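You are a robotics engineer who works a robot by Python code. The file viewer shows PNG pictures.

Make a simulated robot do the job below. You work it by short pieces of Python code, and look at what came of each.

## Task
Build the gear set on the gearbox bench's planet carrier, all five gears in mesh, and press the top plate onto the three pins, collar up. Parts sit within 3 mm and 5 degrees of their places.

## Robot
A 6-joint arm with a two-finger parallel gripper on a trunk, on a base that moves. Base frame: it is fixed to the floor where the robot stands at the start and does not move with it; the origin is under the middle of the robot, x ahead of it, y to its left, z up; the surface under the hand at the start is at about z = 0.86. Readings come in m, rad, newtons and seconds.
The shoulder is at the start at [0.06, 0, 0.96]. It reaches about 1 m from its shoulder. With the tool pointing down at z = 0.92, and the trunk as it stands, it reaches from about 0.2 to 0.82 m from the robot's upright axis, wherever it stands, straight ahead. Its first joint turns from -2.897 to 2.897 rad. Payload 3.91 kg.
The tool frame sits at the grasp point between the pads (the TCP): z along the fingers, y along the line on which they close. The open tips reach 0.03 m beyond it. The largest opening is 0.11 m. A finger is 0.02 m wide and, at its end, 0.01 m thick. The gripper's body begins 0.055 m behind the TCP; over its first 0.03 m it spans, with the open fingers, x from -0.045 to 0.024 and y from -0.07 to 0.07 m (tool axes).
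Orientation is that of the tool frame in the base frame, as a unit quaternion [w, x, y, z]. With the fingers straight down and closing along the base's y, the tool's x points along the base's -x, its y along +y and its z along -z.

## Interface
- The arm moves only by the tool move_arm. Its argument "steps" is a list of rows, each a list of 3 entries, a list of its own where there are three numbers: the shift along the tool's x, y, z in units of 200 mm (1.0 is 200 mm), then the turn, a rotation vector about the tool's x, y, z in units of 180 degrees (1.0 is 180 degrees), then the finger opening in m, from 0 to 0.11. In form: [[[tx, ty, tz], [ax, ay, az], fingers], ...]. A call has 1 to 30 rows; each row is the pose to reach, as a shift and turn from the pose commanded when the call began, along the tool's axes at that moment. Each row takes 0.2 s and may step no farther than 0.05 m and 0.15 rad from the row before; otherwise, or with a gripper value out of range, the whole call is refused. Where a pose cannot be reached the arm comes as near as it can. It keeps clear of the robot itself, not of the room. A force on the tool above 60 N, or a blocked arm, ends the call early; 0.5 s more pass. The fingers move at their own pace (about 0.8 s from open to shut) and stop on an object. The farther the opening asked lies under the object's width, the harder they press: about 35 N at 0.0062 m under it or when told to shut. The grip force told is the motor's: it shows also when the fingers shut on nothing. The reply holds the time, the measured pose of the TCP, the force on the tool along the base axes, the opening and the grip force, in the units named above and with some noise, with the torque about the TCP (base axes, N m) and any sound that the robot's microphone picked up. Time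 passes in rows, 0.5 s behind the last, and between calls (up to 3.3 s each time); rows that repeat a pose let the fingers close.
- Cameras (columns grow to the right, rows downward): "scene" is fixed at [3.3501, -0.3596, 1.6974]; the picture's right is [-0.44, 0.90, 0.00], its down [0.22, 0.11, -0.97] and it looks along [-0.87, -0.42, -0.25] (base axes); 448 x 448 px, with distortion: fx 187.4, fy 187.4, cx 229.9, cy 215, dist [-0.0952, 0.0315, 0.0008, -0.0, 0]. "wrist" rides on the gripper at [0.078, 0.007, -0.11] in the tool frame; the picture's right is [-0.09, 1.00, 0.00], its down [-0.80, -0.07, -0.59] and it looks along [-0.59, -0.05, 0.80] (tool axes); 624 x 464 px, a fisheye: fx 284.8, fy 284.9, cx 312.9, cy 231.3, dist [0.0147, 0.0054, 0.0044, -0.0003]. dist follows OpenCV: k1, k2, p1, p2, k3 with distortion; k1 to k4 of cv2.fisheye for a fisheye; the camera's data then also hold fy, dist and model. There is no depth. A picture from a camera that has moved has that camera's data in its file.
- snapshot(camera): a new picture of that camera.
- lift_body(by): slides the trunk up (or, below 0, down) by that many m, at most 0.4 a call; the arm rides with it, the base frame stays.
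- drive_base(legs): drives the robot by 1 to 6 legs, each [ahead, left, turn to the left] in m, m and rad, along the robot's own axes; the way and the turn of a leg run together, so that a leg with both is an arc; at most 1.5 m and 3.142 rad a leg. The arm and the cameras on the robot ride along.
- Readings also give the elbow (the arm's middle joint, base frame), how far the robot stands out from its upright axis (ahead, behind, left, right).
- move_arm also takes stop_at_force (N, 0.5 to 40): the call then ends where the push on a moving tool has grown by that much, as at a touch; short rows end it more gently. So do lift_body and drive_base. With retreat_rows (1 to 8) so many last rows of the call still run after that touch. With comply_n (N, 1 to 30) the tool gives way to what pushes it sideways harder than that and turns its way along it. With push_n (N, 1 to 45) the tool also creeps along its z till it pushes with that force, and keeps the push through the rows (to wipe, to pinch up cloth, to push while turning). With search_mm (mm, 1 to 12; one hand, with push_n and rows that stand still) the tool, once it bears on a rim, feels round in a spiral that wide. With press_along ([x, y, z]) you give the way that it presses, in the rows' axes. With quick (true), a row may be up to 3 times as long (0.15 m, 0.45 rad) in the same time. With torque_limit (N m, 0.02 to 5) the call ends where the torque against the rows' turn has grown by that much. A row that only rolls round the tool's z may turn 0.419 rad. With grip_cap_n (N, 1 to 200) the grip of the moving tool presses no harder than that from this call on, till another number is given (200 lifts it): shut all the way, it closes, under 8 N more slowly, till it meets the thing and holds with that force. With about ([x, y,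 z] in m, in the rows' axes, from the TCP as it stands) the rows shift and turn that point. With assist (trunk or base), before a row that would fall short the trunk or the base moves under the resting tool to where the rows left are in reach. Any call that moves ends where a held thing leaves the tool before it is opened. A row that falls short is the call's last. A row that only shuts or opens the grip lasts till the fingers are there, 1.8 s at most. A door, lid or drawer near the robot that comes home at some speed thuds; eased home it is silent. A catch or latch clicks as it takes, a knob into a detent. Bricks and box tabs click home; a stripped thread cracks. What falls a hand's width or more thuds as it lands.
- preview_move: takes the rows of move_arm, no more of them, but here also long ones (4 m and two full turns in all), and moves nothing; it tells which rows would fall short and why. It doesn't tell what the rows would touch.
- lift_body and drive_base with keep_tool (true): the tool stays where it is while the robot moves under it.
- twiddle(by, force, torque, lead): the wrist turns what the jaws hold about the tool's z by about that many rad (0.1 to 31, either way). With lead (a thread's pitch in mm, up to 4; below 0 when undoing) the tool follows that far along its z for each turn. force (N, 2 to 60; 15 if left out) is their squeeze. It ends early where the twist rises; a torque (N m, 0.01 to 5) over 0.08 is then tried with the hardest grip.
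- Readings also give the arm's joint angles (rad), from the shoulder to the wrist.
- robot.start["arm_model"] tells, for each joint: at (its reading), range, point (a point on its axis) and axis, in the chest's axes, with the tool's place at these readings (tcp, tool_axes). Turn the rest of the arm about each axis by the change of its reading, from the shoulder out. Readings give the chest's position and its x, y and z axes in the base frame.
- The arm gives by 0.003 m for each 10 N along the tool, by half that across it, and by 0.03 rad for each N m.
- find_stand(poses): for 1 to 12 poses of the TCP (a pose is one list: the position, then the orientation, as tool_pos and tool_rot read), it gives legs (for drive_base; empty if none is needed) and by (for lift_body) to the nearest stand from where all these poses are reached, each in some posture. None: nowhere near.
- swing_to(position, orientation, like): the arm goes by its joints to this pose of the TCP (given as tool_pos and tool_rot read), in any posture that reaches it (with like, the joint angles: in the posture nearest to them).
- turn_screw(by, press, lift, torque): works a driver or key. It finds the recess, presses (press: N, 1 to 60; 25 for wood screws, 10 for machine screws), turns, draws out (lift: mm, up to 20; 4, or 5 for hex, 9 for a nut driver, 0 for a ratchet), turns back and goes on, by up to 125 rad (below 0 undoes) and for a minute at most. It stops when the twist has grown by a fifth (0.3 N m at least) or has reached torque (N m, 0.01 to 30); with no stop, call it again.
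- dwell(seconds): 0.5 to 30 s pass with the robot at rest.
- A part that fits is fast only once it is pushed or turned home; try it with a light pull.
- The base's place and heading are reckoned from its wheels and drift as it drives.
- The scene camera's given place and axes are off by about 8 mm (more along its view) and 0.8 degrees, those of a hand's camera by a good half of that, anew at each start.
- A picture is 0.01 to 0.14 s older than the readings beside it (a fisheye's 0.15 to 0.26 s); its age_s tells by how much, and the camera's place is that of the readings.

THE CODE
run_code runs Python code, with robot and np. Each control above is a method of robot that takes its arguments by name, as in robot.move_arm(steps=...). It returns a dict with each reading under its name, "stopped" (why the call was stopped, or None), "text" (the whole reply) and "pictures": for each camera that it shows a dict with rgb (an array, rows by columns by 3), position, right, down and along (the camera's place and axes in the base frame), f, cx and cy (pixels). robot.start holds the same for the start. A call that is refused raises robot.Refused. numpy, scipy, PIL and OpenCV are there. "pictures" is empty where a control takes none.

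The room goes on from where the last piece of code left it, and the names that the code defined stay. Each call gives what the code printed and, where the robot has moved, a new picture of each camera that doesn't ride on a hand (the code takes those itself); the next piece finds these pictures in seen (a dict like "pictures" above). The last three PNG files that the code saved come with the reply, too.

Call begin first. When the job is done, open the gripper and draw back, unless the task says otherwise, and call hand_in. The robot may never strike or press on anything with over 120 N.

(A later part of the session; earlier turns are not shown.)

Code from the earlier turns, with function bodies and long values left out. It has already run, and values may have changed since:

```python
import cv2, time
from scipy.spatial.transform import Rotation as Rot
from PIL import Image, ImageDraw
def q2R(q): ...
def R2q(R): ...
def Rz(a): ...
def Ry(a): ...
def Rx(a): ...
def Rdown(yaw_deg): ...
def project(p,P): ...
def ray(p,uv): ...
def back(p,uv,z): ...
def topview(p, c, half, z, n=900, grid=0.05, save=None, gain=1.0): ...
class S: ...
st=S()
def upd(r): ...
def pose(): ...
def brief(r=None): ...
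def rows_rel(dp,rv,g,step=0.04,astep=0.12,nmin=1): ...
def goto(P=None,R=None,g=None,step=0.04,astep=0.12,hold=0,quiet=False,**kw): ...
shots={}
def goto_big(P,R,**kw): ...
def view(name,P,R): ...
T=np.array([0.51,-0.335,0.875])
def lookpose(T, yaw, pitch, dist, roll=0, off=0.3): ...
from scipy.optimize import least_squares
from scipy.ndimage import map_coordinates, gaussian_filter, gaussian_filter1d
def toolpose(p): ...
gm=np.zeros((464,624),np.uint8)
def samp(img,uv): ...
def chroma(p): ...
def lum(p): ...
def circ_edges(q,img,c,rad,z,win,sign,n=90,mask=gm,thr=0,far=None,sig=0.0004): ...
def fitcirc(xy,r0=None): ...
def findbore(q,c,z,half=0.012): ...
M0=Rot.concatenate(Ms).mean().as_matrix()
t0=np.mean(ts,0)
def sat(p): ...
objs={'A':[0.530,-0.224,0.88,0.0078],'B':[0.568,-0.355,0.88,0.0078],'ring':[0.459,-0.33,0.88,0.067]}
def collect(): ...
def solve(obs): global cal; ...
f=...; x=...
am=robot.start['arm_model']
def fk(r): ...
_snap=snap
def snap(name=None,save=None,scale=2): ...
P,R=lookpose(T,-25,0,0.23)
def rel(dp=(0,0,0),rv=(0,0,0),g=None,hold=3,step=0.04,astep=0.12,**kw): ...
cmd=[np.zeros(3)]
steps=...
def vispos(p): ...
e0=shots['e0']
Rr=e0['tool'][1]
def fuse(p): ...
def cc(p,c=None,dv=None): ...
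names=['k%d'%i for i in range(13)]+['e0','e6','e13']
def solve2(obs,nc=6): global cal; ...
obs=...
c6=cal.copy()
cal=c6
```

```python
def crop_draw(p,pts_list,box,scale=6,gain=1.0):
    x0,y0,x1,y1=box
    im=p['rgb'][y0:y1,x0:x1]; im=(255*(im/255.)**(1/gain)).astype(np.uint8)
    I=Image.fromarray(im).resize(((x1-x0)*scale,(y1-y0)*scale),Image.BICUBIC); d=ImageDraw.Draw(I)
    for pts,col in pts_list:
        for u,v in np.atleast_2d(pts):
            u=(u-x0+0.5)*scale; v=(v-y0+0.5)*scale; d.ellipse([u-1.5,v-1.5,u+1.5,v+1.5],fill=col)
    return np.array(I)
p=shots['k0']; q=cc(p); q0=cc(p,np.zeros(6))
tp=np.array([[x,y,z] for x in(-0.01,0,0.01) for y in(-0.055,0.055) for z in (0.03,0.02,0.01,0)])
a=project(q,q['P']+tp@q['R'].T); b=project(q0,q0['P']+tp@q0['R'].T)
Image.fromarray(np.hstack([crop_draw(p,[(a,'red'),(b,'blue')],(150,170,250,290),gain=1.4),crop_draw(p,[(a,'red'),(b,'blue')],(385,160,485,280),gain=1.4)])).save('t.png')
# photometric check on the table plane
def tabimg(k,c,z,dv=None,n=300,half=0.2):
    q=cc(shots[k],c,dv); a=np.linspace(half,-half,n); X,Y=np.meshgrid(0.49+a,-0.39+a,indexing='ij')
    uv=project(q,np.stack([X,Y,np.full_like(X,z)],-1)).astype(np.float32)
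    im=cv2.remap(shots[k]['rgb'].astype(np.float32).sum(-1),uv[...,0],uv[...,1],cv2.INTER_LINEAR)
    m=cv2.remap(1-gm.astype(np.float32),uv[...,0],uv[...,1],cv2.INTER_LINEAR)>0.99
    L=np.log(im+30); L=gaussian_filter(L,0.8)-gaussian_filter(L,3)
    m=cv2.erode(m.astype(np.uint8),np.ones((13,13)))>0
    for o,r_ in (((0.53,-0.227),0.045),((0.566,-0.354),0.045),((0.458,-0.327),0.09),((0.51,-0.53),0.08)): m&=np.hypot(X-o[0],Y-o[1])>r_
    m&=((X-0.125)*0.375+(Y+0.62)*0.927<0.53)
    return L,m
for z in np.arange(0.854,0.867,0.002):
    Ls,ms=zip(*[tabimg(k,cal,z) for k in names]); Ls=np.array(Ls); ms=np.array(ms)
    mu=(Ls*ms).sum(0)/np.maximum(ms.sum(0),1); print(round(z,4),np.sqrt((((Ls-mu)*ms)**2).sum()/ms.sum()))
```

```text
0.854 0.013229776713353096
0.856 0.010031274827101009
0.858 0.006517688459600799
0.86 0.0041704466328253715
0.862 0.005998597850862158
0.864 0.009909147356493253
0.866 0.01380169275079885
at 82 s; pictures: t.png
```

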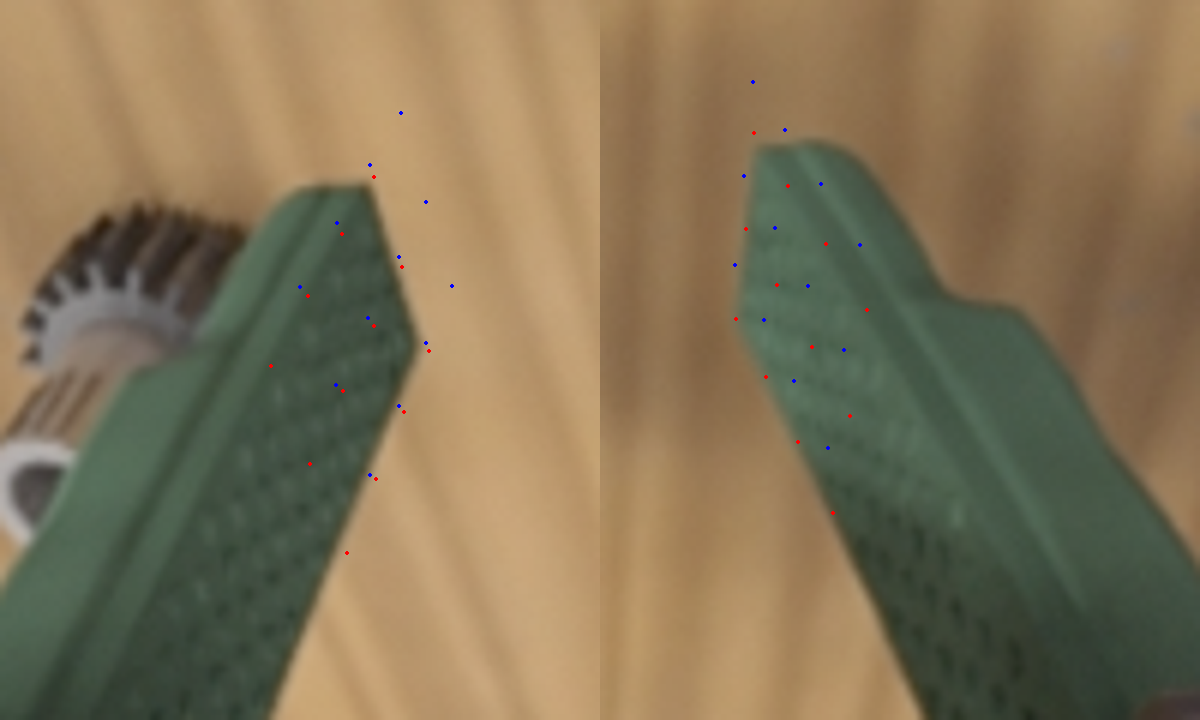

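```python
def polar(q,img,c,z,rr,n=720):
    a=np.arange(n)*2*np.pi/n; rr=np.asarray(rr)
    Pts=np.stack([c[0]+np.cos(a)[None]*rr[:,None],c[1]+np.sin(a)[None]*rr[:,None],np.full((len(rr),n),z)],-1)
    return samp(img,project(q,Pts))
for o,rr in (('B',np.arange(0.0145,0.018,0.0005)),('A',np.arange(0.0145,0.018,0.0005)),('ring',np.arange(0.053,0.056,0.0005))):
    acc=0
    for k in names:
        q=cc(shots[k]); pl=polar(q,np.log(lum(q)+10),objs[o],0.879,rr).mean(0); acc=acc+np.abs(np.fft.rfft(pl))
    j=np.argsort(-acc[8:70])[:4]+8; print(o,j,acc[j])
def stack(ks,c,half,z,n=600,gain=1.6):
    ims=[topview(cc(shots[k]),c,half,z,n=n,grid=0,gain=gain) for k in ks]
    return np.median(ims,0).astype(np.uint8)
a=stack(names,objs['B'],0.03,0.8795); b=stack(['k10','k9','k8','k5','k12','k6'],objs['ring'],0.075,0.8795)
c=topview(cc(shots['k4']),[0.503,-0.5],0.06,0.88,n=600,grid=0.02,gain=1.4); d=topview(cc(shots['k12']),[0.503,-0.5],0.06,0.88,n=600,grid=0.02,gain=1.4)
Image.fromarray(np.vstack([np.hstack([a,b]),np.hstack([c,d])])).save('t.png')
```

```text
B [14 15 16 13] [1532.0067  372.984   309.7672  262.8807]
A [14 13 16 15] [912.215  374.7424 333.8843 176.4037]
ring [48 49 46 47] [2048.6298 1149.7303  289.0297  208.9764]
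at 82 s; pictures: t.png
```

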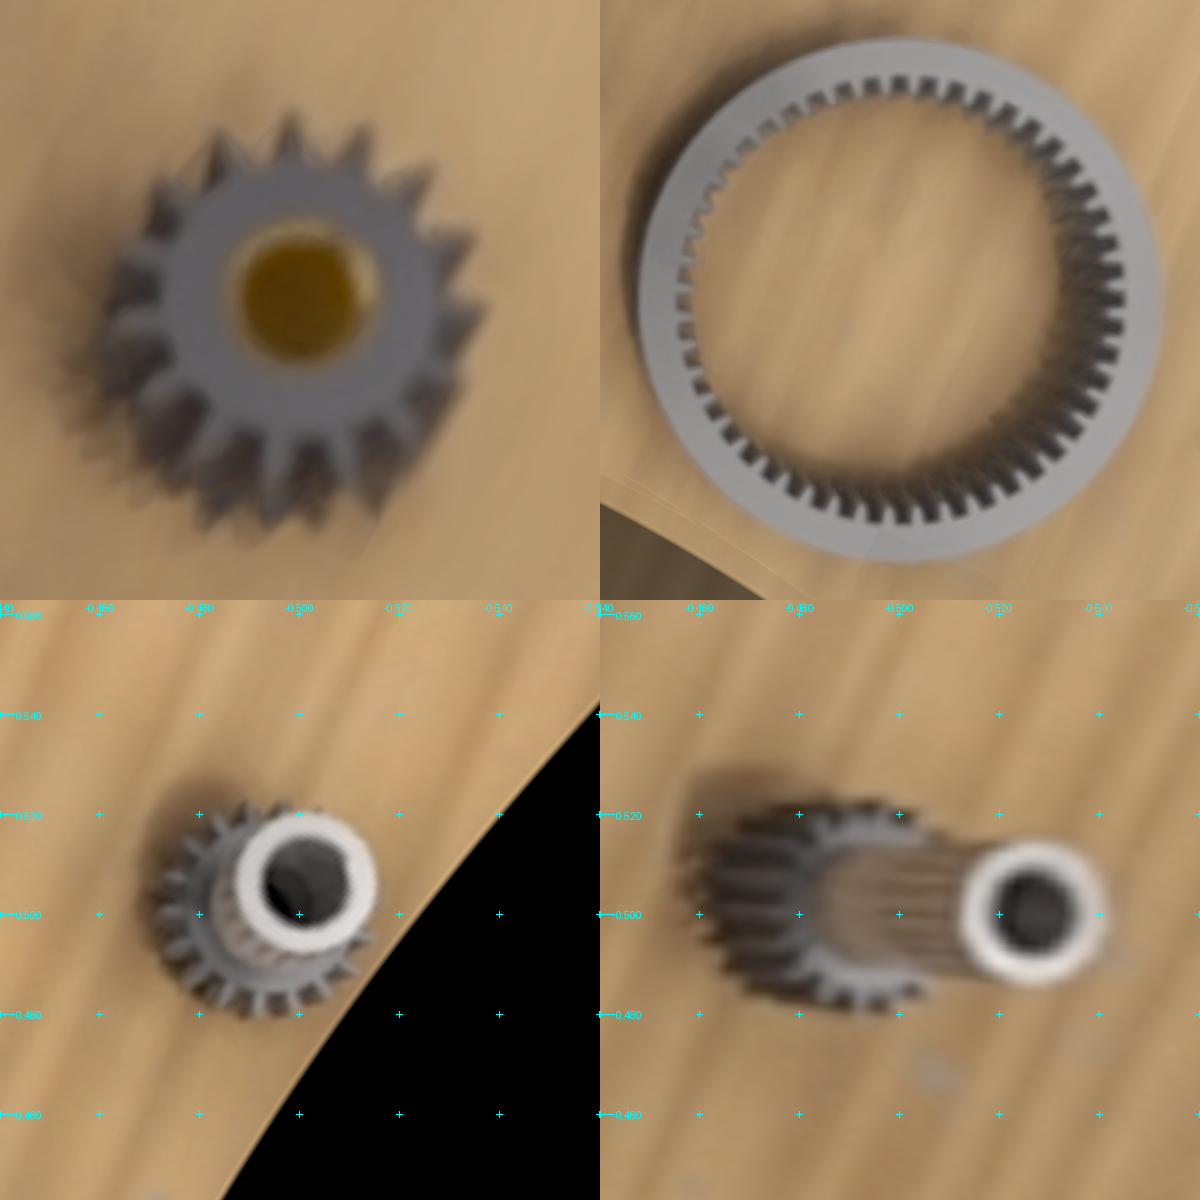

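```python
def simimg(q,c,z,r0,r1):
    a=q['rgb'].astype(float)
    ref=np.array([np.median(polar(q,a[...,i],c,z,np.linspace(r0,r1,4))) for i in range(3)])
    return -np.minimum(np.linalg.norm(np.log(a+12)-np.log(ref+12),axis=-1),0.6)
def phase(q,c,z,N,rr,face,mask=None,arc=None):
    im=simimg(q,c,z,*face); pl=polar(q,im,c,z,rr).mean(0); a=np.arange(720)*2*np.pi/720
    w=np.ones(720)
    if mask is not None: w*=polar(q,mask.astype(float),c,z,rr).max(0)<0.01
    if arc is not None: w*=np.abs((np.degrees(a)-arc[0]+180)%360-180)<arc[1]
    w=gaussian_filter1d(w.astype(float),720/N/3,mode='wrap')**2*(w>0)
    pl=pl-gaussian_filter1d(pl,720/N/1.5,mode='wrap')
    s=(w*pl*np.exp(1j*N*a)).sum()/max(w.sum(),1)
    return np.degrees(np.angle(s))/N%(360/N),abs(s)   # angle of a tooth (deg, base frame)
def planet(p,c,z,mask=gm,half=0.012):
    q=cc(p); im=sat(q); c,s=findbore(q,c,z,half)
    for _ in range(2):
        uv=circ_edges(q,im,c,0.0078,z,0.0018,-1,n=48,mask=mask); fc,m=fitcirc(back(q,uv,z)[:,:2]); c=fc[:2]
    ph=phase(q,c,z-0.0005,14,np.arange(0.0143,0.0166,0.0004),(0.0095,0.012),mask)
    return c,fc[2],ph
for k in names:
    if k!='k1': print(k,planet(shots[k],objs['A'][:2],0.880)[2],planet(shots[k],objs['B'][:2],0.880)[2])
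def W(u,v): return np.array([0.125+0.927*u+0.375*v,-0.62-0.375*u+0.927*v])
def settle(name=None,save=None):
    upd(robot.dwell(seconds=0.5)); return snap(name,save)
goto([0.53,-0.26,0.99],Rdown(65),g=0.06,hold=2)
goto([0.530,-0.2273,0.94],Rdown(65),hold=3)
p=settle('a0','w.png')
print(planet(p,objs['A'][:2],0.880,None))
```

```text
k0 (np.float64(1.0815950432968038), np.float64(0.0223432471114039)) (np.float64(15.478407658753095), np.float64(0.011061554580888498))
k2 (np.float64(9.927688249637482), np.float64(0.01830397532303691)) (np.float64(17.708537030091186), np.float64(0.019910619766179322))
k3 (np.float64(5.768928356280183), np.float64(0.024187936958240154)) (np.float64(8.848079873818117), np.float64(0.01609334308724033))
k4 (np.float64(9.427688893290595), np.float64(0.008274722103217799)) (np.float64(13.967151852548612), np.float64(0.02662086997860431))
k5 (np.float64(7.522191533966877), np.float64(0.01229516798549194)) (np.float64(17.23172198178773), np.float64(0.04462274337224922))
k6 (np.float64(21.267070571401426), np.float64(0.028001748018469694)) (np.float64(17.08777961407135), np.float64(0.008135937395197402))
k7 (np.float64(18.750043282227807), np.float64(0.01014823796918106)) (np.float64(17.759469674553284), np.float64(0.016975576329093363))
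k8 (np.float64(24.323447038593716), np.float64(0.02470977295807953)) (np.float64(20.430516693775353), np.float64(0.013937633140120007))
k9 (np.float64(24.591815605841074), np.float64(0.023196858685443904)) (np.float64(19.163462028653484), np.float64(0.01922596528232122))
k10 (np.float64(1.5977051696674827), np.float64(0.02058308311664442)) (np.float64(20.939029525320898), np.float64(0.031716217180736625))
k11 (np.float64(9.857098844286924), np.float64(0.003917855153498022)) (np.float64(23.486964479339807), np.float64(0.024219896782564348))
k12 (np.float64(24.516734410415665), np.float64(0.03639026614556358)) (np.float64(19.88739237443338), np.float64(0.03707768583547858))
e0 (np.float64(1.4913805064123327), np.float64(0.02670134301995555)) (np.float64(17.066540905949765), np.float64(0.017237262551716502))
e6 (np.float64(1.2513230023309465), np.float64(0.012824996480985876)) (np.float64(14.579666908334692), np.float64(0.010378250216800722))
e13 (np.float64(0.18376027634816192), np.float64(0.03394267187876389)) (np.float64(17.30787709066064), np.float64(0.015526561036857293))
t 85.1 pos [0.5319, -0.2604, 0.9888] rpy [ 0.26 -0.44 65.09] F [-0.5, 0.4, 0.7] T [0.0, 0.01, -0.03] w 0.0603 gf 0.0 stop None
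t 86.2 pos [0.5324, -0.2265, 0.9421] rpy [-0.22 -0.13 65.09] F [-0.4, 0.7, 0.1] T [-0.01, -0.01, 0.02] w 0.0603 gf 0.0 stop None
(array([ 0.5303, -0.2259]), np.float64(0.007515023410713854), (np.float64(5.041838976434035), np.float64(0.011077592778894665)))
at 87 s; pictures: scene, w.png
```

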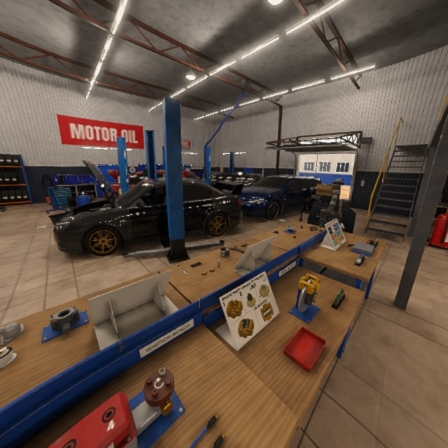

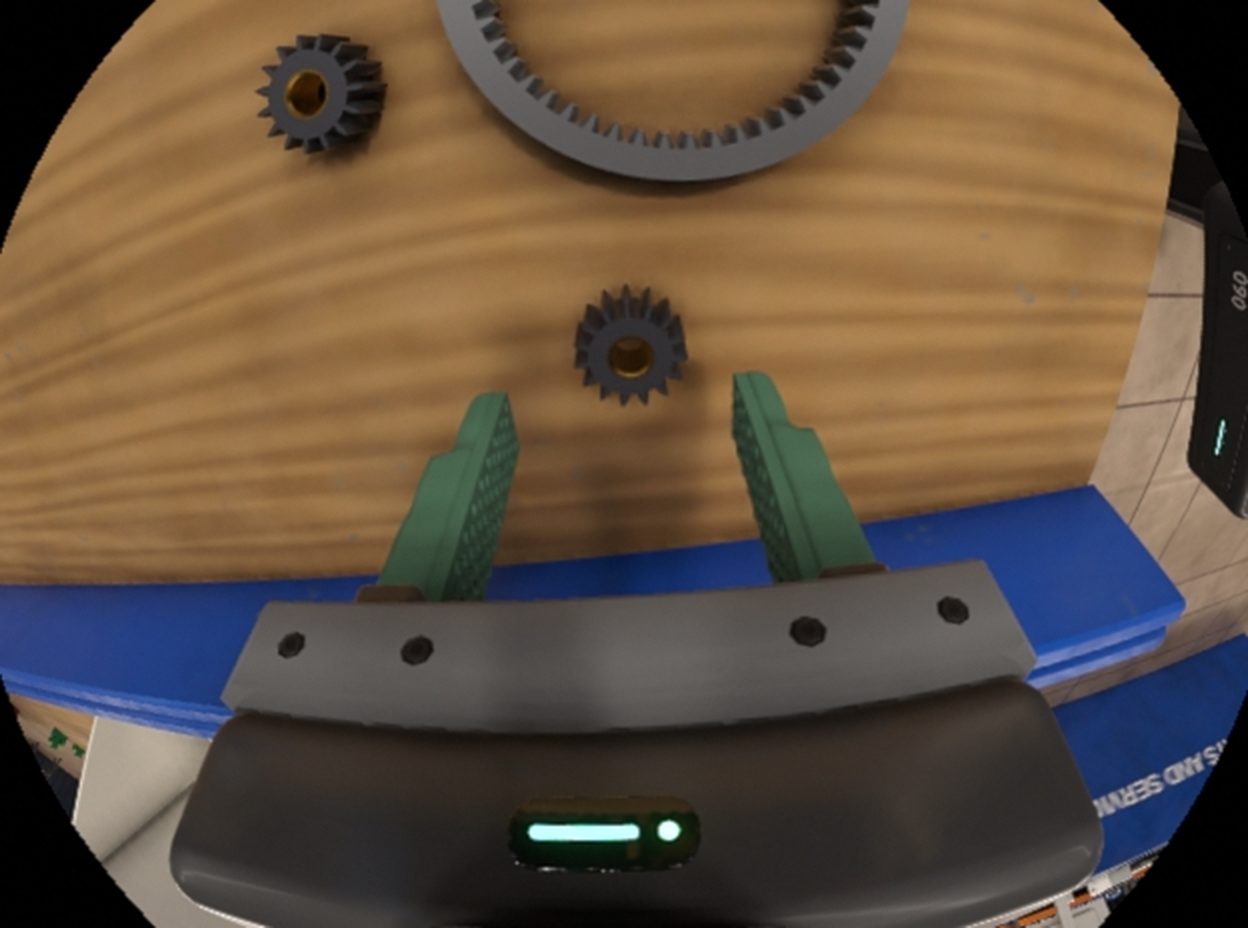

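```python
p=shots['a0']; q=cc(p)
cA=planet(p,objs['A'][:2],0.880,None)[0]; cB=planet(p,objs['B'][:2],0.880,None)[0]
a=topview(q,cA,0.03,0.88,n=600,grid=0,gain=1.8); b=topview(q,cB,0.03,0.88,n=600,grid=0,gain=1.8)
rr=np.arange(0.004,0.024,0.0001)
pl=[np.stack([polar(q,q['rgb'][...,i].astype(float),c,0.88,rr,1200) for i in range(3)],-1)[::-1] for c in (cA,cB)]
pl=(255*(np.vstack(pl)/255)**(1/1.8)).astype(np.uint8)
Image.fromarray(np.vstack([np.hstack([a,b]),pl])).save('t.png')
```

```text
at 87 s; pictures: t.png
```

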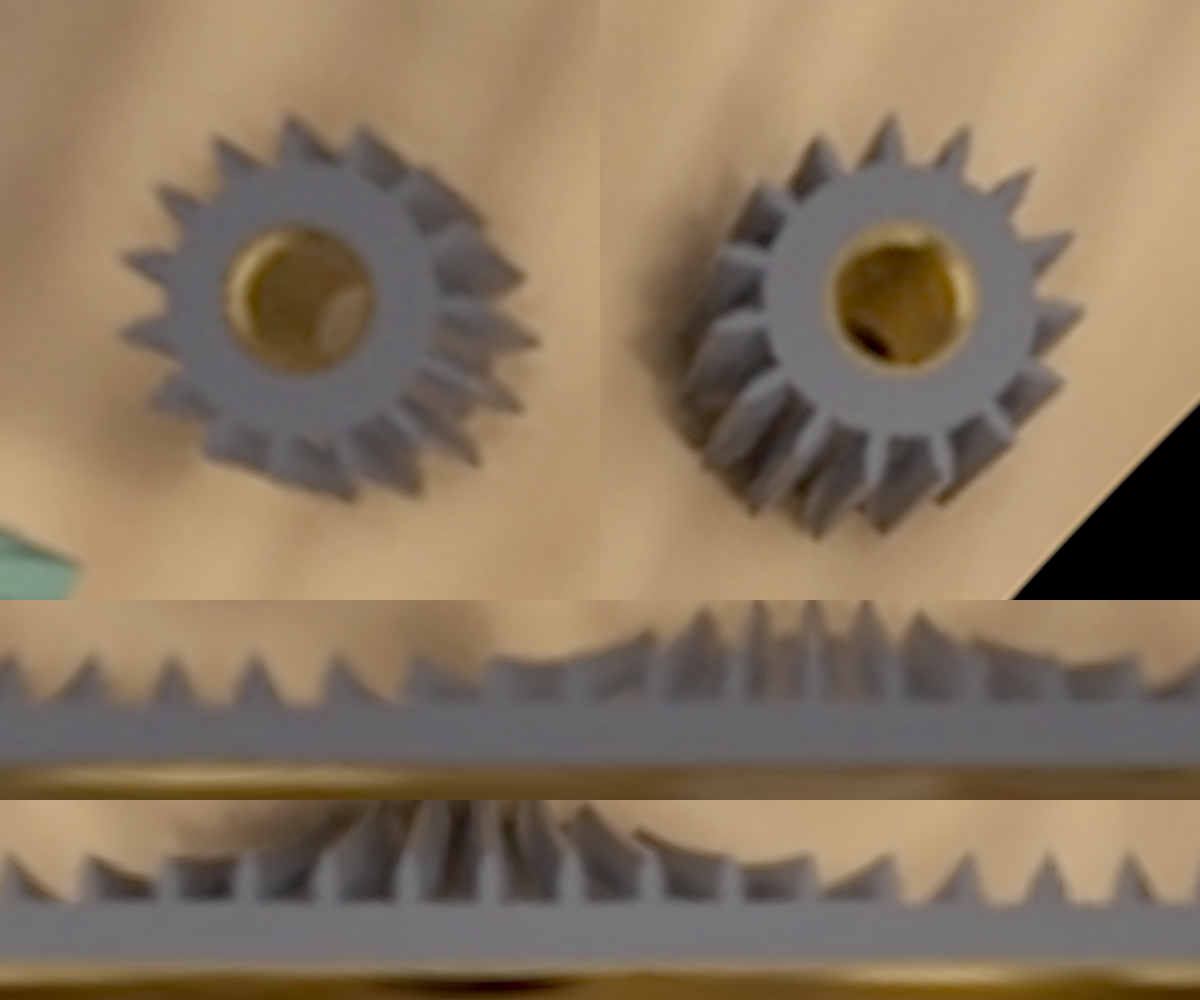

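```python
def phase2(q,im,c,z,N,rr,arc,mask=None):
    # im: high on teeth
    pl=polar(q,im,c,z,rr).mean(0); a=np.arange(720)*2*np.pi/720
    d=(np.degrees(a)-arc[0]+180)%360-180
    w=np.where(abs(d)<arc[1],np.cos(d/arc[1]*np.pi/2)**2,0)
    if mask is not None: w=w*gaussian_filter1d((polar(q,mask.astype(float),c,z,rr).max(0)<0.01)*1.,720/N/3,mode='wrap')**4
    pl=pl-gaussian_filter1d(pl,720/N/1.5,mode='wrap')
    s=(w*pl*np.exp(1j*N*a)).sum()/max(w.sum(),1)
    return round(float(np.degrees(np.angle(s))/N%(360/N)),2),round(float(abs(s)),3)
def away(q,c): d=np.array(c[:2])-q['position'][:2]; return np.degrees(np.arctan2(d[1],d[0]))
def planet(p,c,z,mask=gm,half=0.012,bg='wood'):
    q=cc(p); im=sat(q); c,s=findbore(q,c,z,half)
    for _ in range(2):
        uv=circ_edges(q,im,c,0.0078,z,0.0018,-1,n=48,mask=mask); fc,m=fitcirc(back(q,uv,z)[:,:2]); c=fc[:2]
    aw=away(q,c)
    ph=phase2(q,-im if bg=='wood' else -lum(q),c,z-0.0005,15,np.arange(0.0160,0.0182,0.0004),(aw,60),mask)
    ph2=phase2(q,lum(q),c,z,15,np.arange(0.0145,0.0160,0.0004),(aw+180,80),mask)
    return c,round(float(fc[2]),5),ph,ph2
for k in names+['a0']:
    if k!='k1': print(k,planet(shots[k],objs['A'][:2],0.880)[2:],planet(shots[k],objs['B'][:2],0.880,None)[2:])
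```

```text
k0 ((4.73, 8.814), (5.3, 1.471)) ((2.28, 8.307), (3.31, 6.318))
k2 ((3.86, 5.768), (3.63, 3.073)) ((2.81, 7.995), (4.09, 2.801))
k3 ((4.43, 5.836), (2.6, 3.482)) ((1.78, 6.443), (2.39, 2.131))
k4 ((3.26, 3.37), (3.6, 1.748)) ((2.46, 4.105), (3.09, 2.529))
k5 ((4.55, 8.351), (3.71, 3.052)) ((3.06, 7.595), (3.54, 5.192))
k6 ((4.62, 6.398), (6.41, 3.417)) ((2.73, 6.187), (3.46, 6.494))
k7 ((4.44, 4.984), (4.97, 2.504)) ((3.17, 4.965), (3.32, 3.649))
k8 ((5.14, 7.566), (7.72, 2.626)) ((2.12, 7.654), (3.3, 8.603))
k9 ((5.37, 7.942), (12.15, 1.397)) ((2.23, 9.576), (3.35, 10.61))
k10 ((3.91, 9.708), (0.56, 2.573)) ((2.51, 10.941), (2.74, 14.642))
k11 ((3.81, 8.2), (2.78, 3.361)) ((2.68, 9.827), (2.59, 8.817))
k12 ((5.47, 3.665), (11.15, 2.676)) ((2.52, 5.085), (2.55, 10.568))
e0 ((4.61, 9.016), (4.84, 0.914)) ((2.27, 8.12), (2.98, 6.549))
e6 ((4.41, 9.492), (5.71, 2.42)) ((2.72, 8.135), (3.05, 6.083))
e13 ((4.77, 6.105), (6.29, 0.704)) ((2.46, 6.699), (2.97, 5.426))
a0 ((4.13, 10.785), (3.58, 2.747)) ((2.34, 12.795), (3.31, 10.898))
at 87 s; pictures: none, as the robot has not moved
```

```python
def cur():
    p=snap(); q=cc(p); return p,q['P'],q['R']
def mv(P=None,R=None,g=None,frm=None,hold=3,step=0.04,astep=0.12,quiet=False,**kw):
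    # move by the difference between a target and the fused present pose
    if frm is None: _,P0,Rc=cur()
    else: P0,Rc=frm
    P=P0 if P is None else np.array(P,float); R=Rc if R is None else R
    r=rel(Rc.T@(P-P0),Rot.from_matrix(Rc.T@R).as_rotvec(),g,hold,step,astep,**kw)
    if not quiet: brief()
    for l in r['text'].split('\n'):
        if any(w in l for w in('reach','sound','stop','heard','click','thud','short')): print('  >>',l)
    return r
mv([cA[0],cA[1],0.915],Rdown(70.3))
p=settle('a1'); c,_,ph,_=planet(p,cA,0.880,None); print(c,ph,cc(p)['P'])
mv([c[0],c[1],0.893],Rdown(70.3),stop_at_force=8)
p=settle('a2'); c,_,ph,_=planet(p,cA,0.880,None); print(c,ph,cc(p)['P'])
Image.fromarray(p['rgb']).resize((1248,928),Image.LANCZOS).save('w.png')
```

```text
t 87.6 pos [0.5273, -0.2257, 0.9147] rpy [ 0.01  0.41 70.05] F [0.4, 0.5, 0.1] T [0.02, -0.01, 0.0] w 0.0603 gf 0.0 stop None
[ 0.5293 -0.2263] (4.75, 5.897) [ 0.5277 -0.226   0.9143]
t 89.9 pos [0.5275, -0.2244, 0.8933] rpy [-0.16 -0.03 70.62] F [0.1, 0.1, 0.3] T [-0.01, 0.0, -0.01] w 0.0603 gf 0.1 stop None
[ 0.5292 -0.2262] (4.43, 6.693) [ 0.5264 -0.2263  0.8927]
at 90 s; pictures: scene, w.png
```

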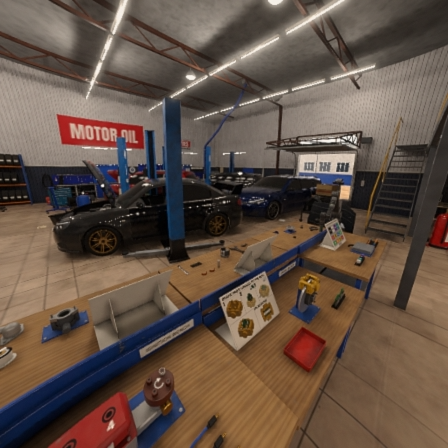

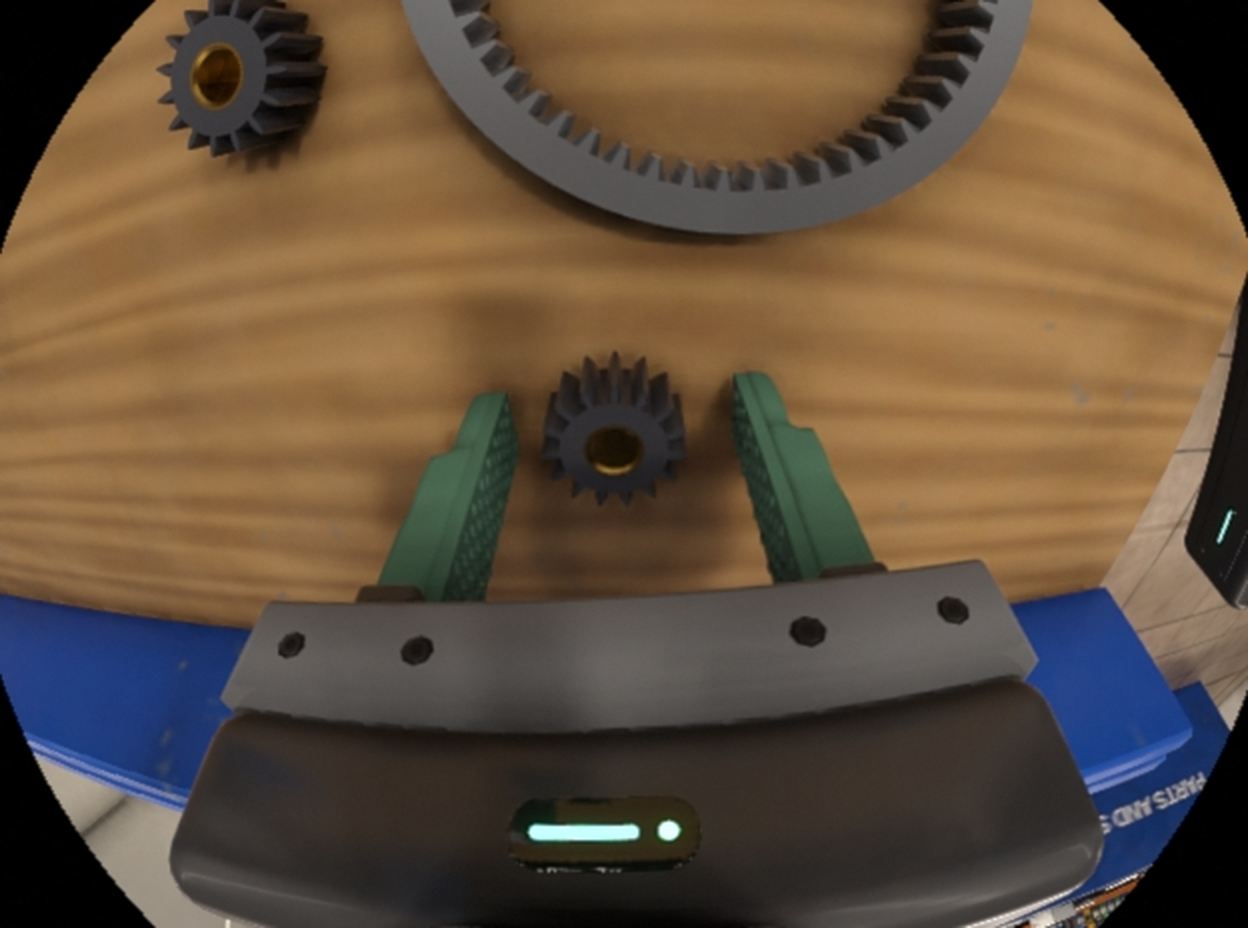

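```python
for i in range(3):
    p=snap(); q=cc(p); c,_,ph,_=planet(p,cA,0.880,None)
    d=q['R'].T@(np.r_[c,q['P'][2]]-q['P']); print('offset in tool',d*1000,q['P'],p['fk'][0])
    if np.hypot(d[0],d[1])<0.0005: break
    rel([d[0],d[1],0]); upd(robot.dwell(seconds=0.5))
r=rel(g=0.0,hold=5,grip_cap_n=30); brief()
p=settle('a3','w.png'); q=cc(p); c,_,ph,_=planet(p,cA,0.880,None)
print(c,ph,q['R'].T@(np.r_[c,0.88]-q['P'])*1000)
```

```text
offset in tool [-1.0792 -2.5774  0.0116] [ 0.5264 -0.2263  0.8927] [ 0.5273 -0.225   0.892 ]
offset in tool [ 0.2609 -0.0863  0.0002] [ 0.53   -0.2267  0.8932] [ 0.5305 -0.2249  0.8931]
t 93.9 pos [0.5294, -0.226, 0.8931] rpy [ 0.07  0.09 70.46] F [-0.6, -0.2, -0.1] T [-0.02, -0.02, -0.02] w 0.0368 gf 27.2 stop None
[ 0.5294 -0.2263] (4.01, 5.609) [ 0.114  -0.1704 12.7121]
at 94 s; pictures: scene, w.png
```

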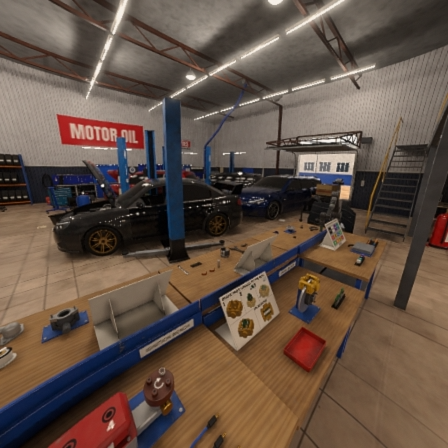

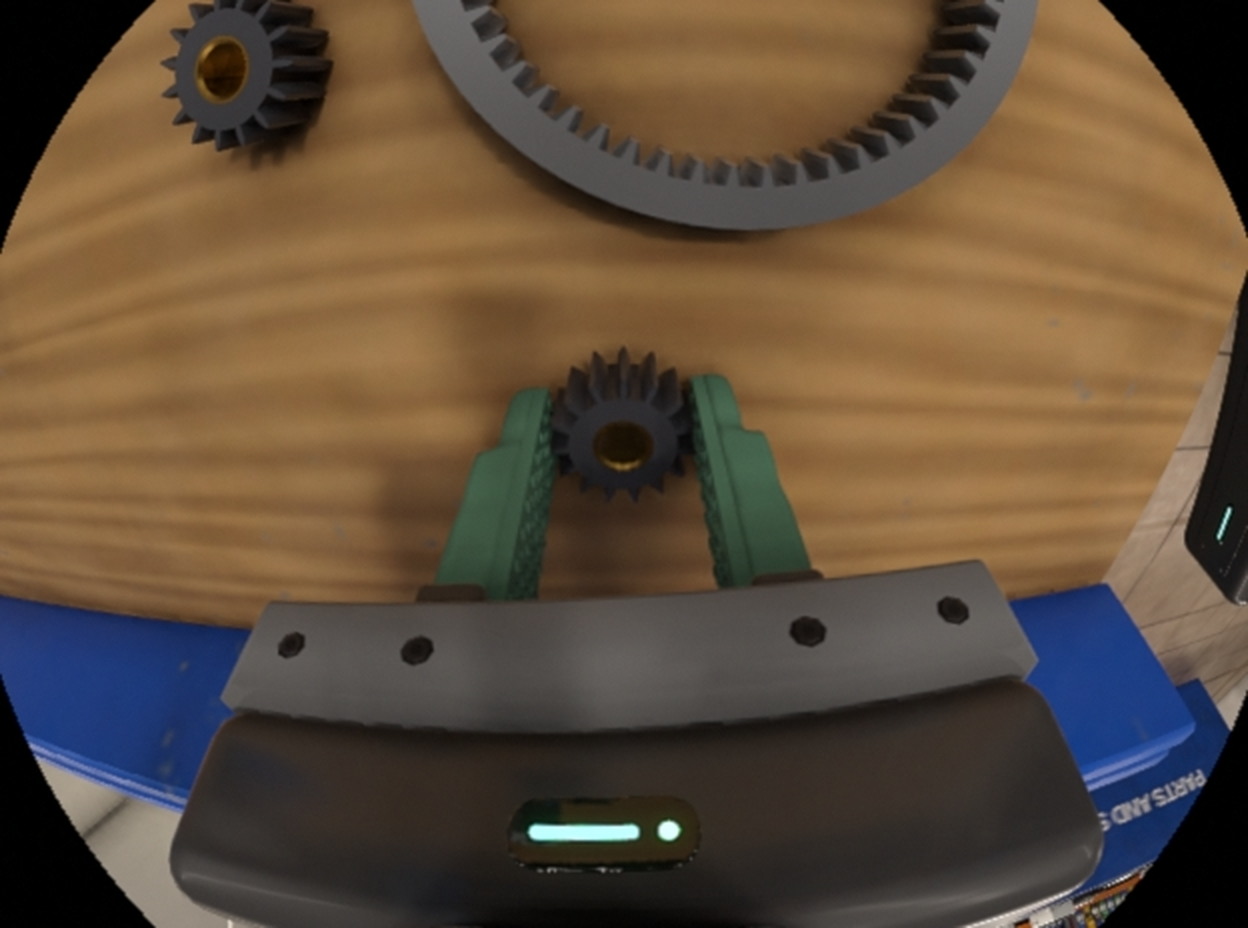

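```python
rel([0,0,-0.09],step=0.025); brief()
tA=W(0.2,0.2); print(tA)
mv([tA[0],tA[1],0.98],Rdown(10))
mv([tA[0],tA[1],0.90],Rdown(10),step=0.03)
r=upd(robot.dwell(seconds=1)); print(r['mean force'])
r=rel([0,0,0.012],step=0.002,hold=0,stop_at_force=3); brief(); print(r['text'])
p=settle('a4','w.png'); brief()
```

```text
t 95.9 pos [0.5315, -0.2267, 0.982] rpy [ 0.07  0.09 70.46] F [0.2, 0.1, -1.7] T [-0.01, 0.03, -0.01] w 0.0368 gf 27.6 stop None
[ 0.3854 -0.5096]
t 98.4 pos [0.3841, -0.5091, 0.9809] rpy [ 0.21 -0.25  9.76] F [-0.5, 0.6, -1.6] T [0.01, -0.03, 0.02] w 0.0368 gf 27.4 stop None
t 99.7 pos [0.3858, -0.5108, 0.8985] rpy [-0.2   0.36  9.76] F [0.4, -0.1, -1.3] T [-0.02, 0.0, -0.02] w 0.0368 gf 27.0 stop None
[0.04, 0.08, -0.93]
t 102.4 pos [0.3875, -0.5113, 0.8926] rpy [-0.21  0.25  9.76] F [-0.3, -0.1, -0.2] T [0.01, -0.05, -0.01] w 0.0368 gf 27.5 stop stopped in row 6: the force on the tool changed by as much as was asked; the commanded pose now lies on the row's line, as far along as the tool got
time: 102.4
tool_pos: [0.3875, -0.5113, 0.8926]
tool_rot: [-0.002, -0.085, 0.996, -0.002]
ft_force: [-0.3, -0.1, -0.2]
torque: [0.01, -0.05, -0.01]
gripper_width: 0.0368
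gripper_force: 27.5
joint angles: [0.894, 0.946, 0.0, 1.176, -0.007, 1.016, -1.061]
elbow: [0.2586, -0.2467, 1.3315]
joints allow a turn about the tool's z of: [4.014, -1.92]
trunk travel left (down, up): [-0.453, 0.087]
robot x, y, heading: [-0.0023, 0.0014, 0.001]
stands out: [0.494, 0.28, 0.28, 0.57]
chest position: [0.0013, -0.0023, 1.0384]
chest axes: [[1.0, 0.0, -0.0008], [0.0, 1.0, 0.0019], [0.0008, -0.0019, 1.0]]
stopped in row 6: the force on the tool changed by as much as was asked; the commanded pose now lies on the row's line, as far along as the tool got
t 103.0 pos [0.3876, -0.5113, 0.8926] rpy [-0.21  0.25  9.76] F [0.2, -0.3, -0.9] T [-0.02, -0.04, 0.01] w 0.0368 gf 26.9 stop None
at 103 s; pictures: scene, w.png
```

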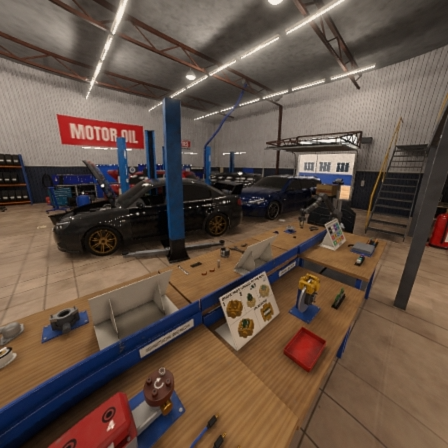

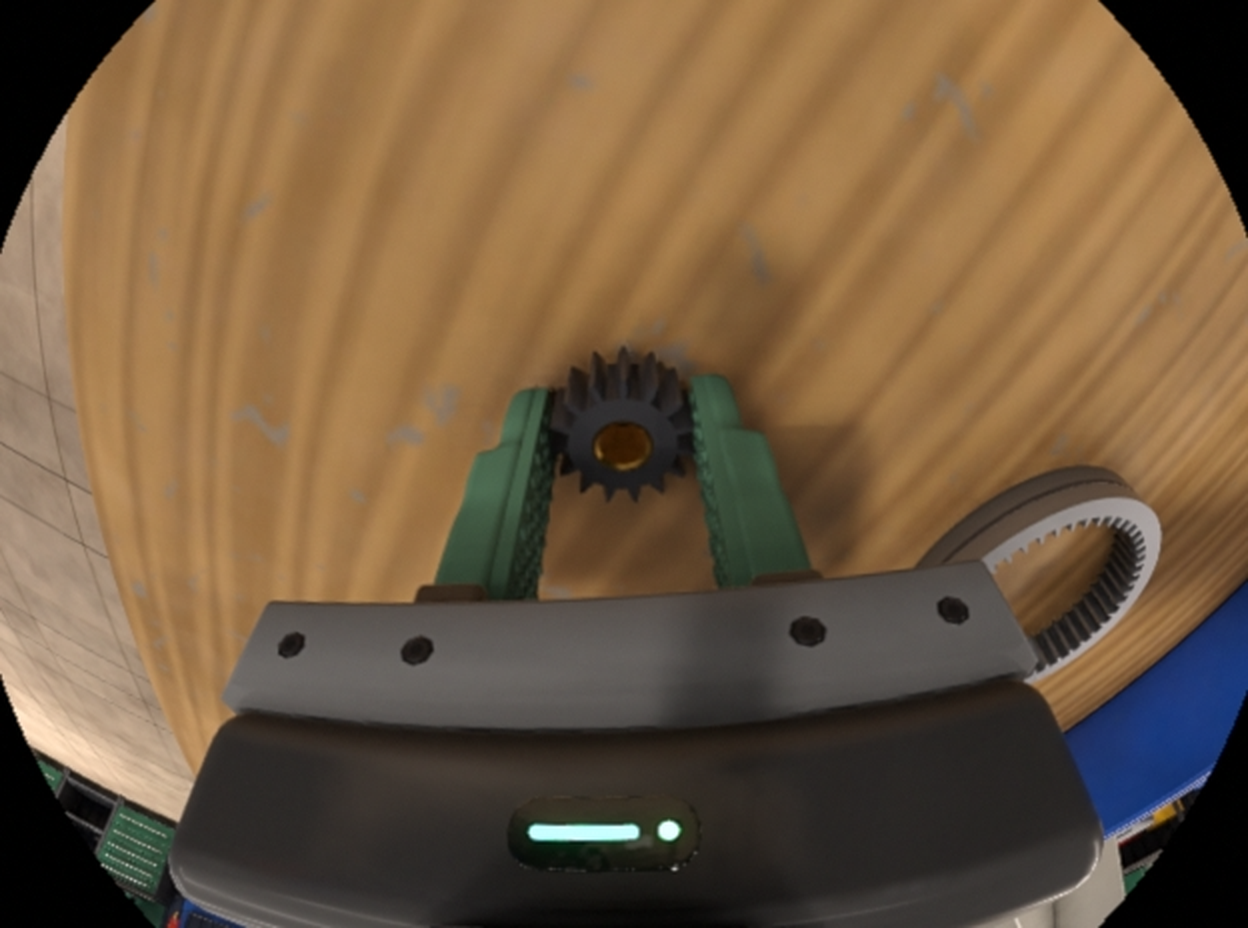

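```python
rel(g=0.06,hold=3); rel([0,0,-0.1]); brief()
mv([0.36,-0.3,1.2],Rdown(0))
mv([0.38,0.0,1.2],Rdown(0),g=0.11)
def drive_to(xy,h=None,**kw):
    x,y,th=st.r['robot x, y, heading']
    d=Rz(-th)[:2,:2]@(np.array(xy)-[x,y])
    r=upd(robot.drive_base(legs=[[float(d[0]),float(d[1]),0.0]],**kw)); print(r['robot x, y, heading'],r['stopped'],r['stands out'],r['ft_force']); return r
def turn_to(h):
    x,y,th=st.r['robot x, y, heading']
    r=upd(robot.drive_base(legs=[[0,0,float(np.radians(h)-th)]])); print(r['robot x, y, heading'],r['stopped'],r['stands out']); return r
drive_to(W(-0.42,0.35))
r=drive_to(W(-0.42,-0.5)); print(r['text'])
p=settle('d0','w.png')
```

```text
t 105.6 pos [0.388, -0.5127, 0.9918] rpy [-0.08  0.35 10.44] F [0.4, -0.5, -0.2] T [0.0, 0.01, 0.03] w 0.0599 gf 0.1 stop None
t 108.7 pos [0.3553, -0.3015, 1.1998] rpy [ 0.11  0.   -0.23] F [-0.9, -0.1, 0.3] T [0.0, -0.03, 0.02] w 0.0599 gf 0.0 stop None
t 111.6 pos [0.3825, 0.0044, 1.2005] rpy [-0.34 -0.23 -0.34] F [-0.4, -0.5, -0.4] T [0.01, 0.0, 0.03] w 0.1099 gf 0.0 stop None
[-0.1323, -0.1412, -0.011] None [0.428, 0.28, 0.28, 0.28] [-1.1, 0.1, -0.4]
[-0.4316, -0.9012, 0.026] None [0.429, 0.28, 0.281, 0.28] [-0.3, 0.4, 0.8]
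time: 117.9
tool_pos: [-0.0458, -0.8869, 1.1991]
tool_rot: [0.002, -0.008, 1.0, -0.003]
ft_force: [-0.3, 0.4, 0.8]
torque: [0.01, 0.01, -0.01]
gripper_width: 0.1099
gripper_force: 0.0
joint angles: [-0.213, 0.012, 0.0, 1.593, -0.005, 1.531, 0.218]
elbow: [-0.416, -0.9083, 1.4697]
trunk travel left (down, up): [-0.453, 0.087]
robot x, y, heading: [-0.4316, -0.9012, 0.026]
stands out: [0.429, 0.28, 0.281, 0.28]
chest position: [-0.4282, -0.8972, 1.0385]
chest axes: [[0.9997, 0.023, -0.002], [-0.023, 0.9997, -0.002], [0.0019, 0.0021, 1.0]]
at 118 s; pictures: scene, w.png
```

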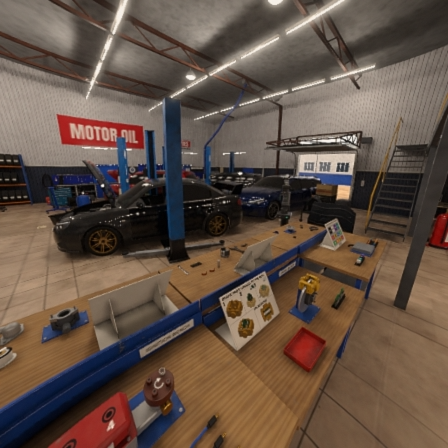

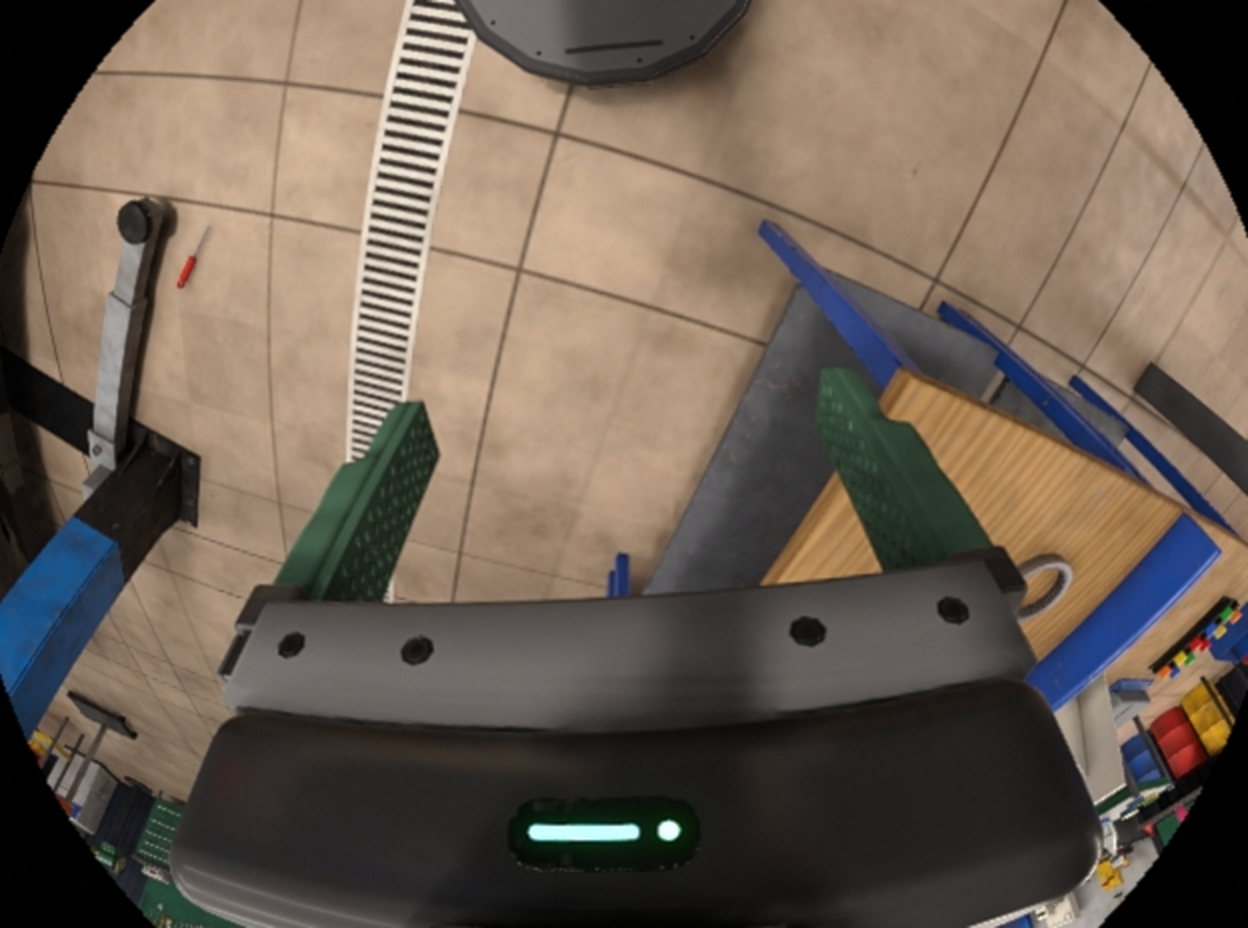

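```python
drive_to(W(0.48,-0.5))
r=turn_to(68); print(r['text'])
p=settle('d1','w.png')
topview(cc(p),W(0.48,0.1),0.55,0.86,save='t.png',grid=0.1);
```

```text
[0.3663, -1.2646, 0.013] None [0.427, 0.28, 0.281, 0.28] [-0.6, -0.3, 0.0]
[0.3683, -1.2619, 1.188] None [0.428, 0.28, 0.28, 0.28]
time: 126.5
tool_pos: [0.5079, -0.906, 1.2014]
tool_rot: [0.004, -0.557, 0.83, -0.001]
ft_force: [0.5, -0.4, 0.4]
torque: [-0.02, -0.02, 0.01]
gripper_width: 0.1099
gripper_force: 0.0
joint angles: [-0.216, 0.016, 0.0, 1.592, -0.007, 1.531, 0.222]
elbow: [0.3824, -1.2485, 1.4677]
trunk travel left (down, up): [-0.453, 0.087]
robot x, y, heading: [0.3683, -1.2619, 1.188]
stands out: [0.428, 0.28, 0.28, 0.28]
chest position: [0.3675, -1.2619, 1.0388]
chest axes: [[0.3742, 0.9274, -0.0008], [-0.9274, 0.3742, 0.0006], [0.0009, 0.0005, 1.0]]
at 127 s; pictures: scene, w.png, t.png
```

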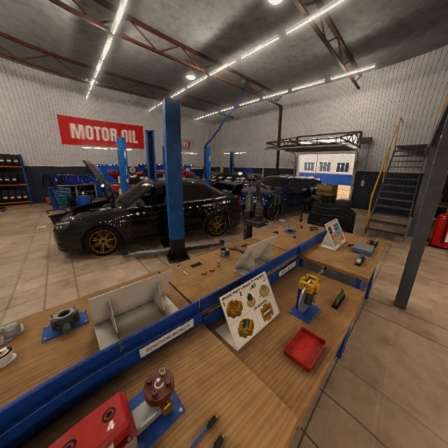

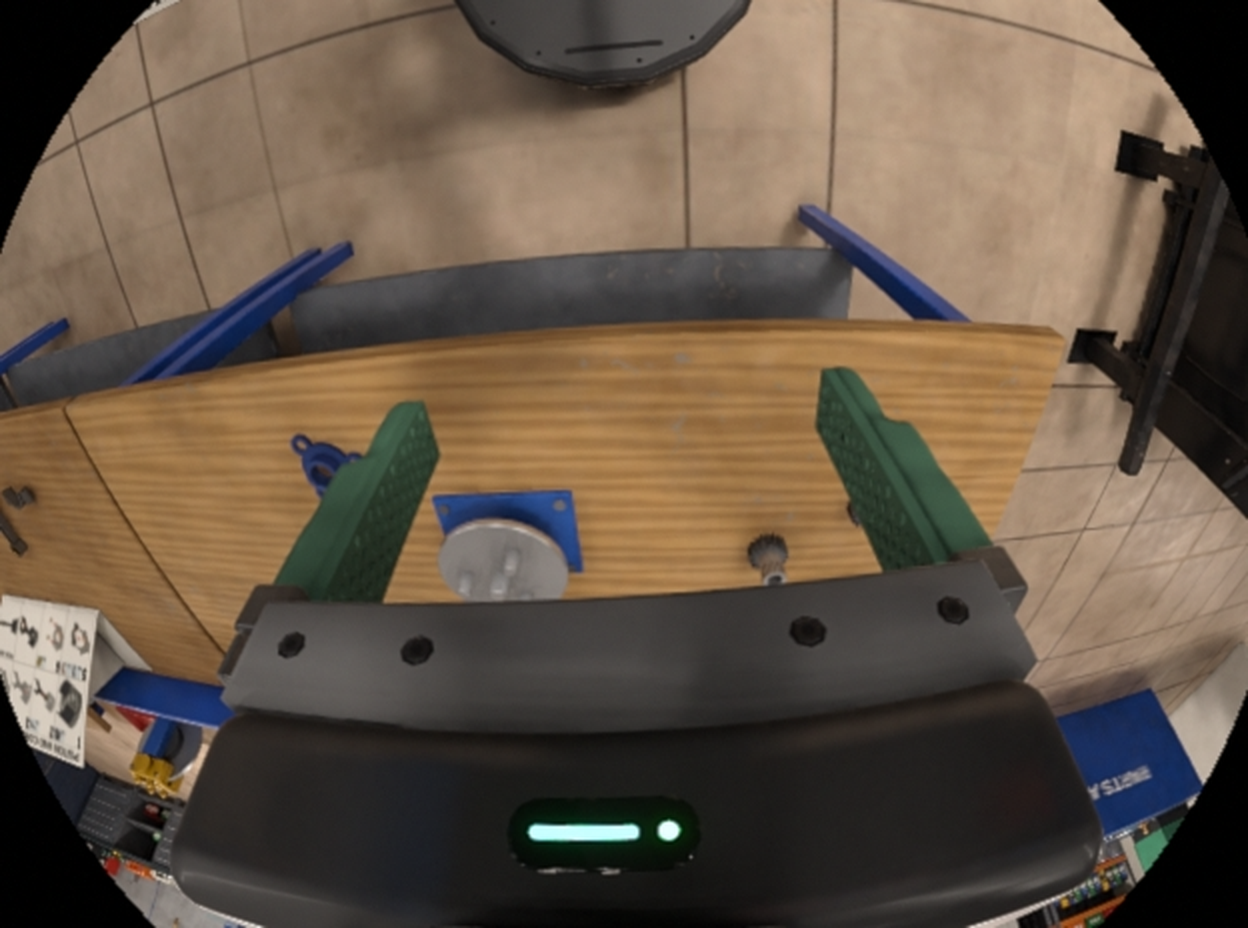

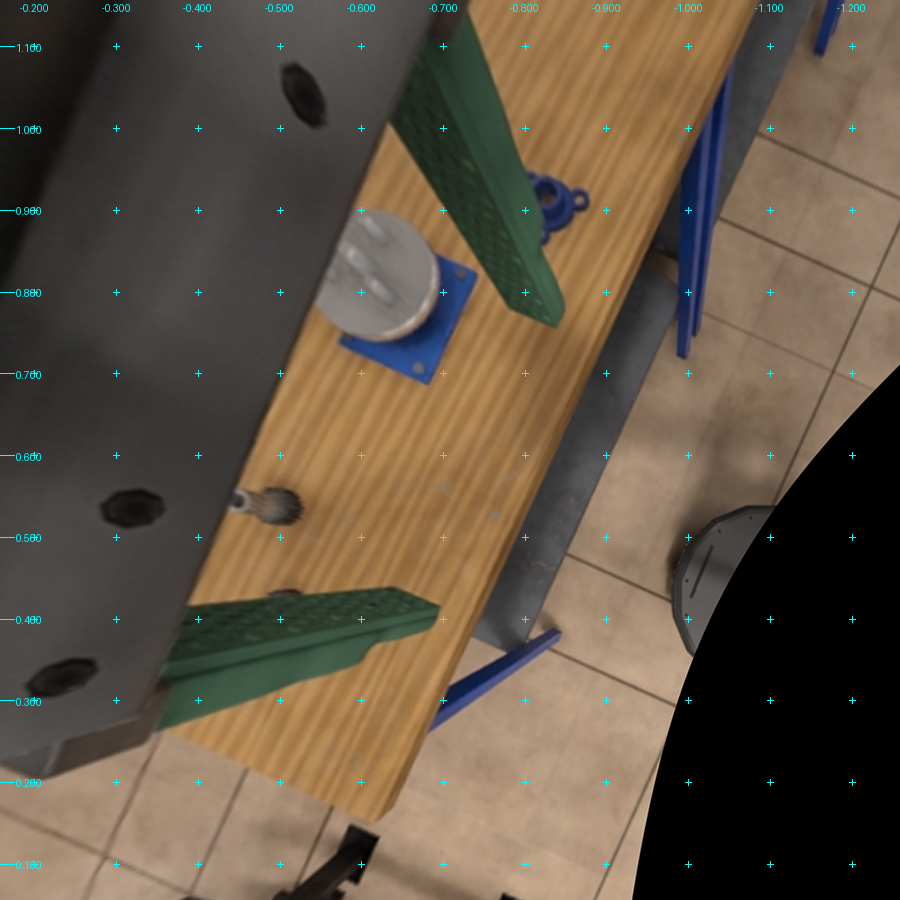

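```python
r=upd(robot.drive_base(legs=[[0.175,-0.03,0.0]])); print(r['robot x, y, heading'],r['stopped'])
def W(u,v): return np.array([0.15+0.916*u+0.402*v,-0.617-0.402*u+0.916*v])
mv(np.r_[W(0.52,0.28),1.15],Rdown(66))
p=settle('d2','w.png')
topview(cc(p),W(0.5,0.27),0.42,0.86,save='t.png',grid=0.05,n=1000); print(st.r['text'])
```

```text
[0.458, -1.1072, 1.187] None
t 131.5 pos [0.7377, -0.571, 1.148] rpy [-0.1   0.06 66.33] F [-0.2, 0.2, -0.3] T [-0.02, -0.01, 0.02] w 0.1099 gf 0.2 stop None
time: 132.0
tool_pos: [0.7376, -0.5709, 1.148]
tool_rot: [0.0, -0.547, 0.837, -0.001]
ft_force: [-0.8, -0.2, -1.0]
mean force: [0.29, -0.08, 0.38]
torque: [0.0, 0.01, 0.02]
gripper_width: 0.1099
gripper_force: 0.0
joint angles: [-0.017, 0.56, 0.0, 1.08, 0.0, 1.503, 0.045]
elbow: [0.5486, -0.8792, 1.4295]
trunk travel left (down, up): [-0.453, 0.087]
robot x, y, heading: [0.458, -1.107, 1.187]
stands out: [0.65, 0.28, 0.28, 0.28]
chest position: [0.4593, -1.1088, 1.0376]
chest axes: [[0.3757, 0.9267, -0.0013], [-0.9267, 0.3757, 0.0001], [0.0005, 0.0011, 1.0]]
at 132 s; pictures: scene, w.png, t.png
```

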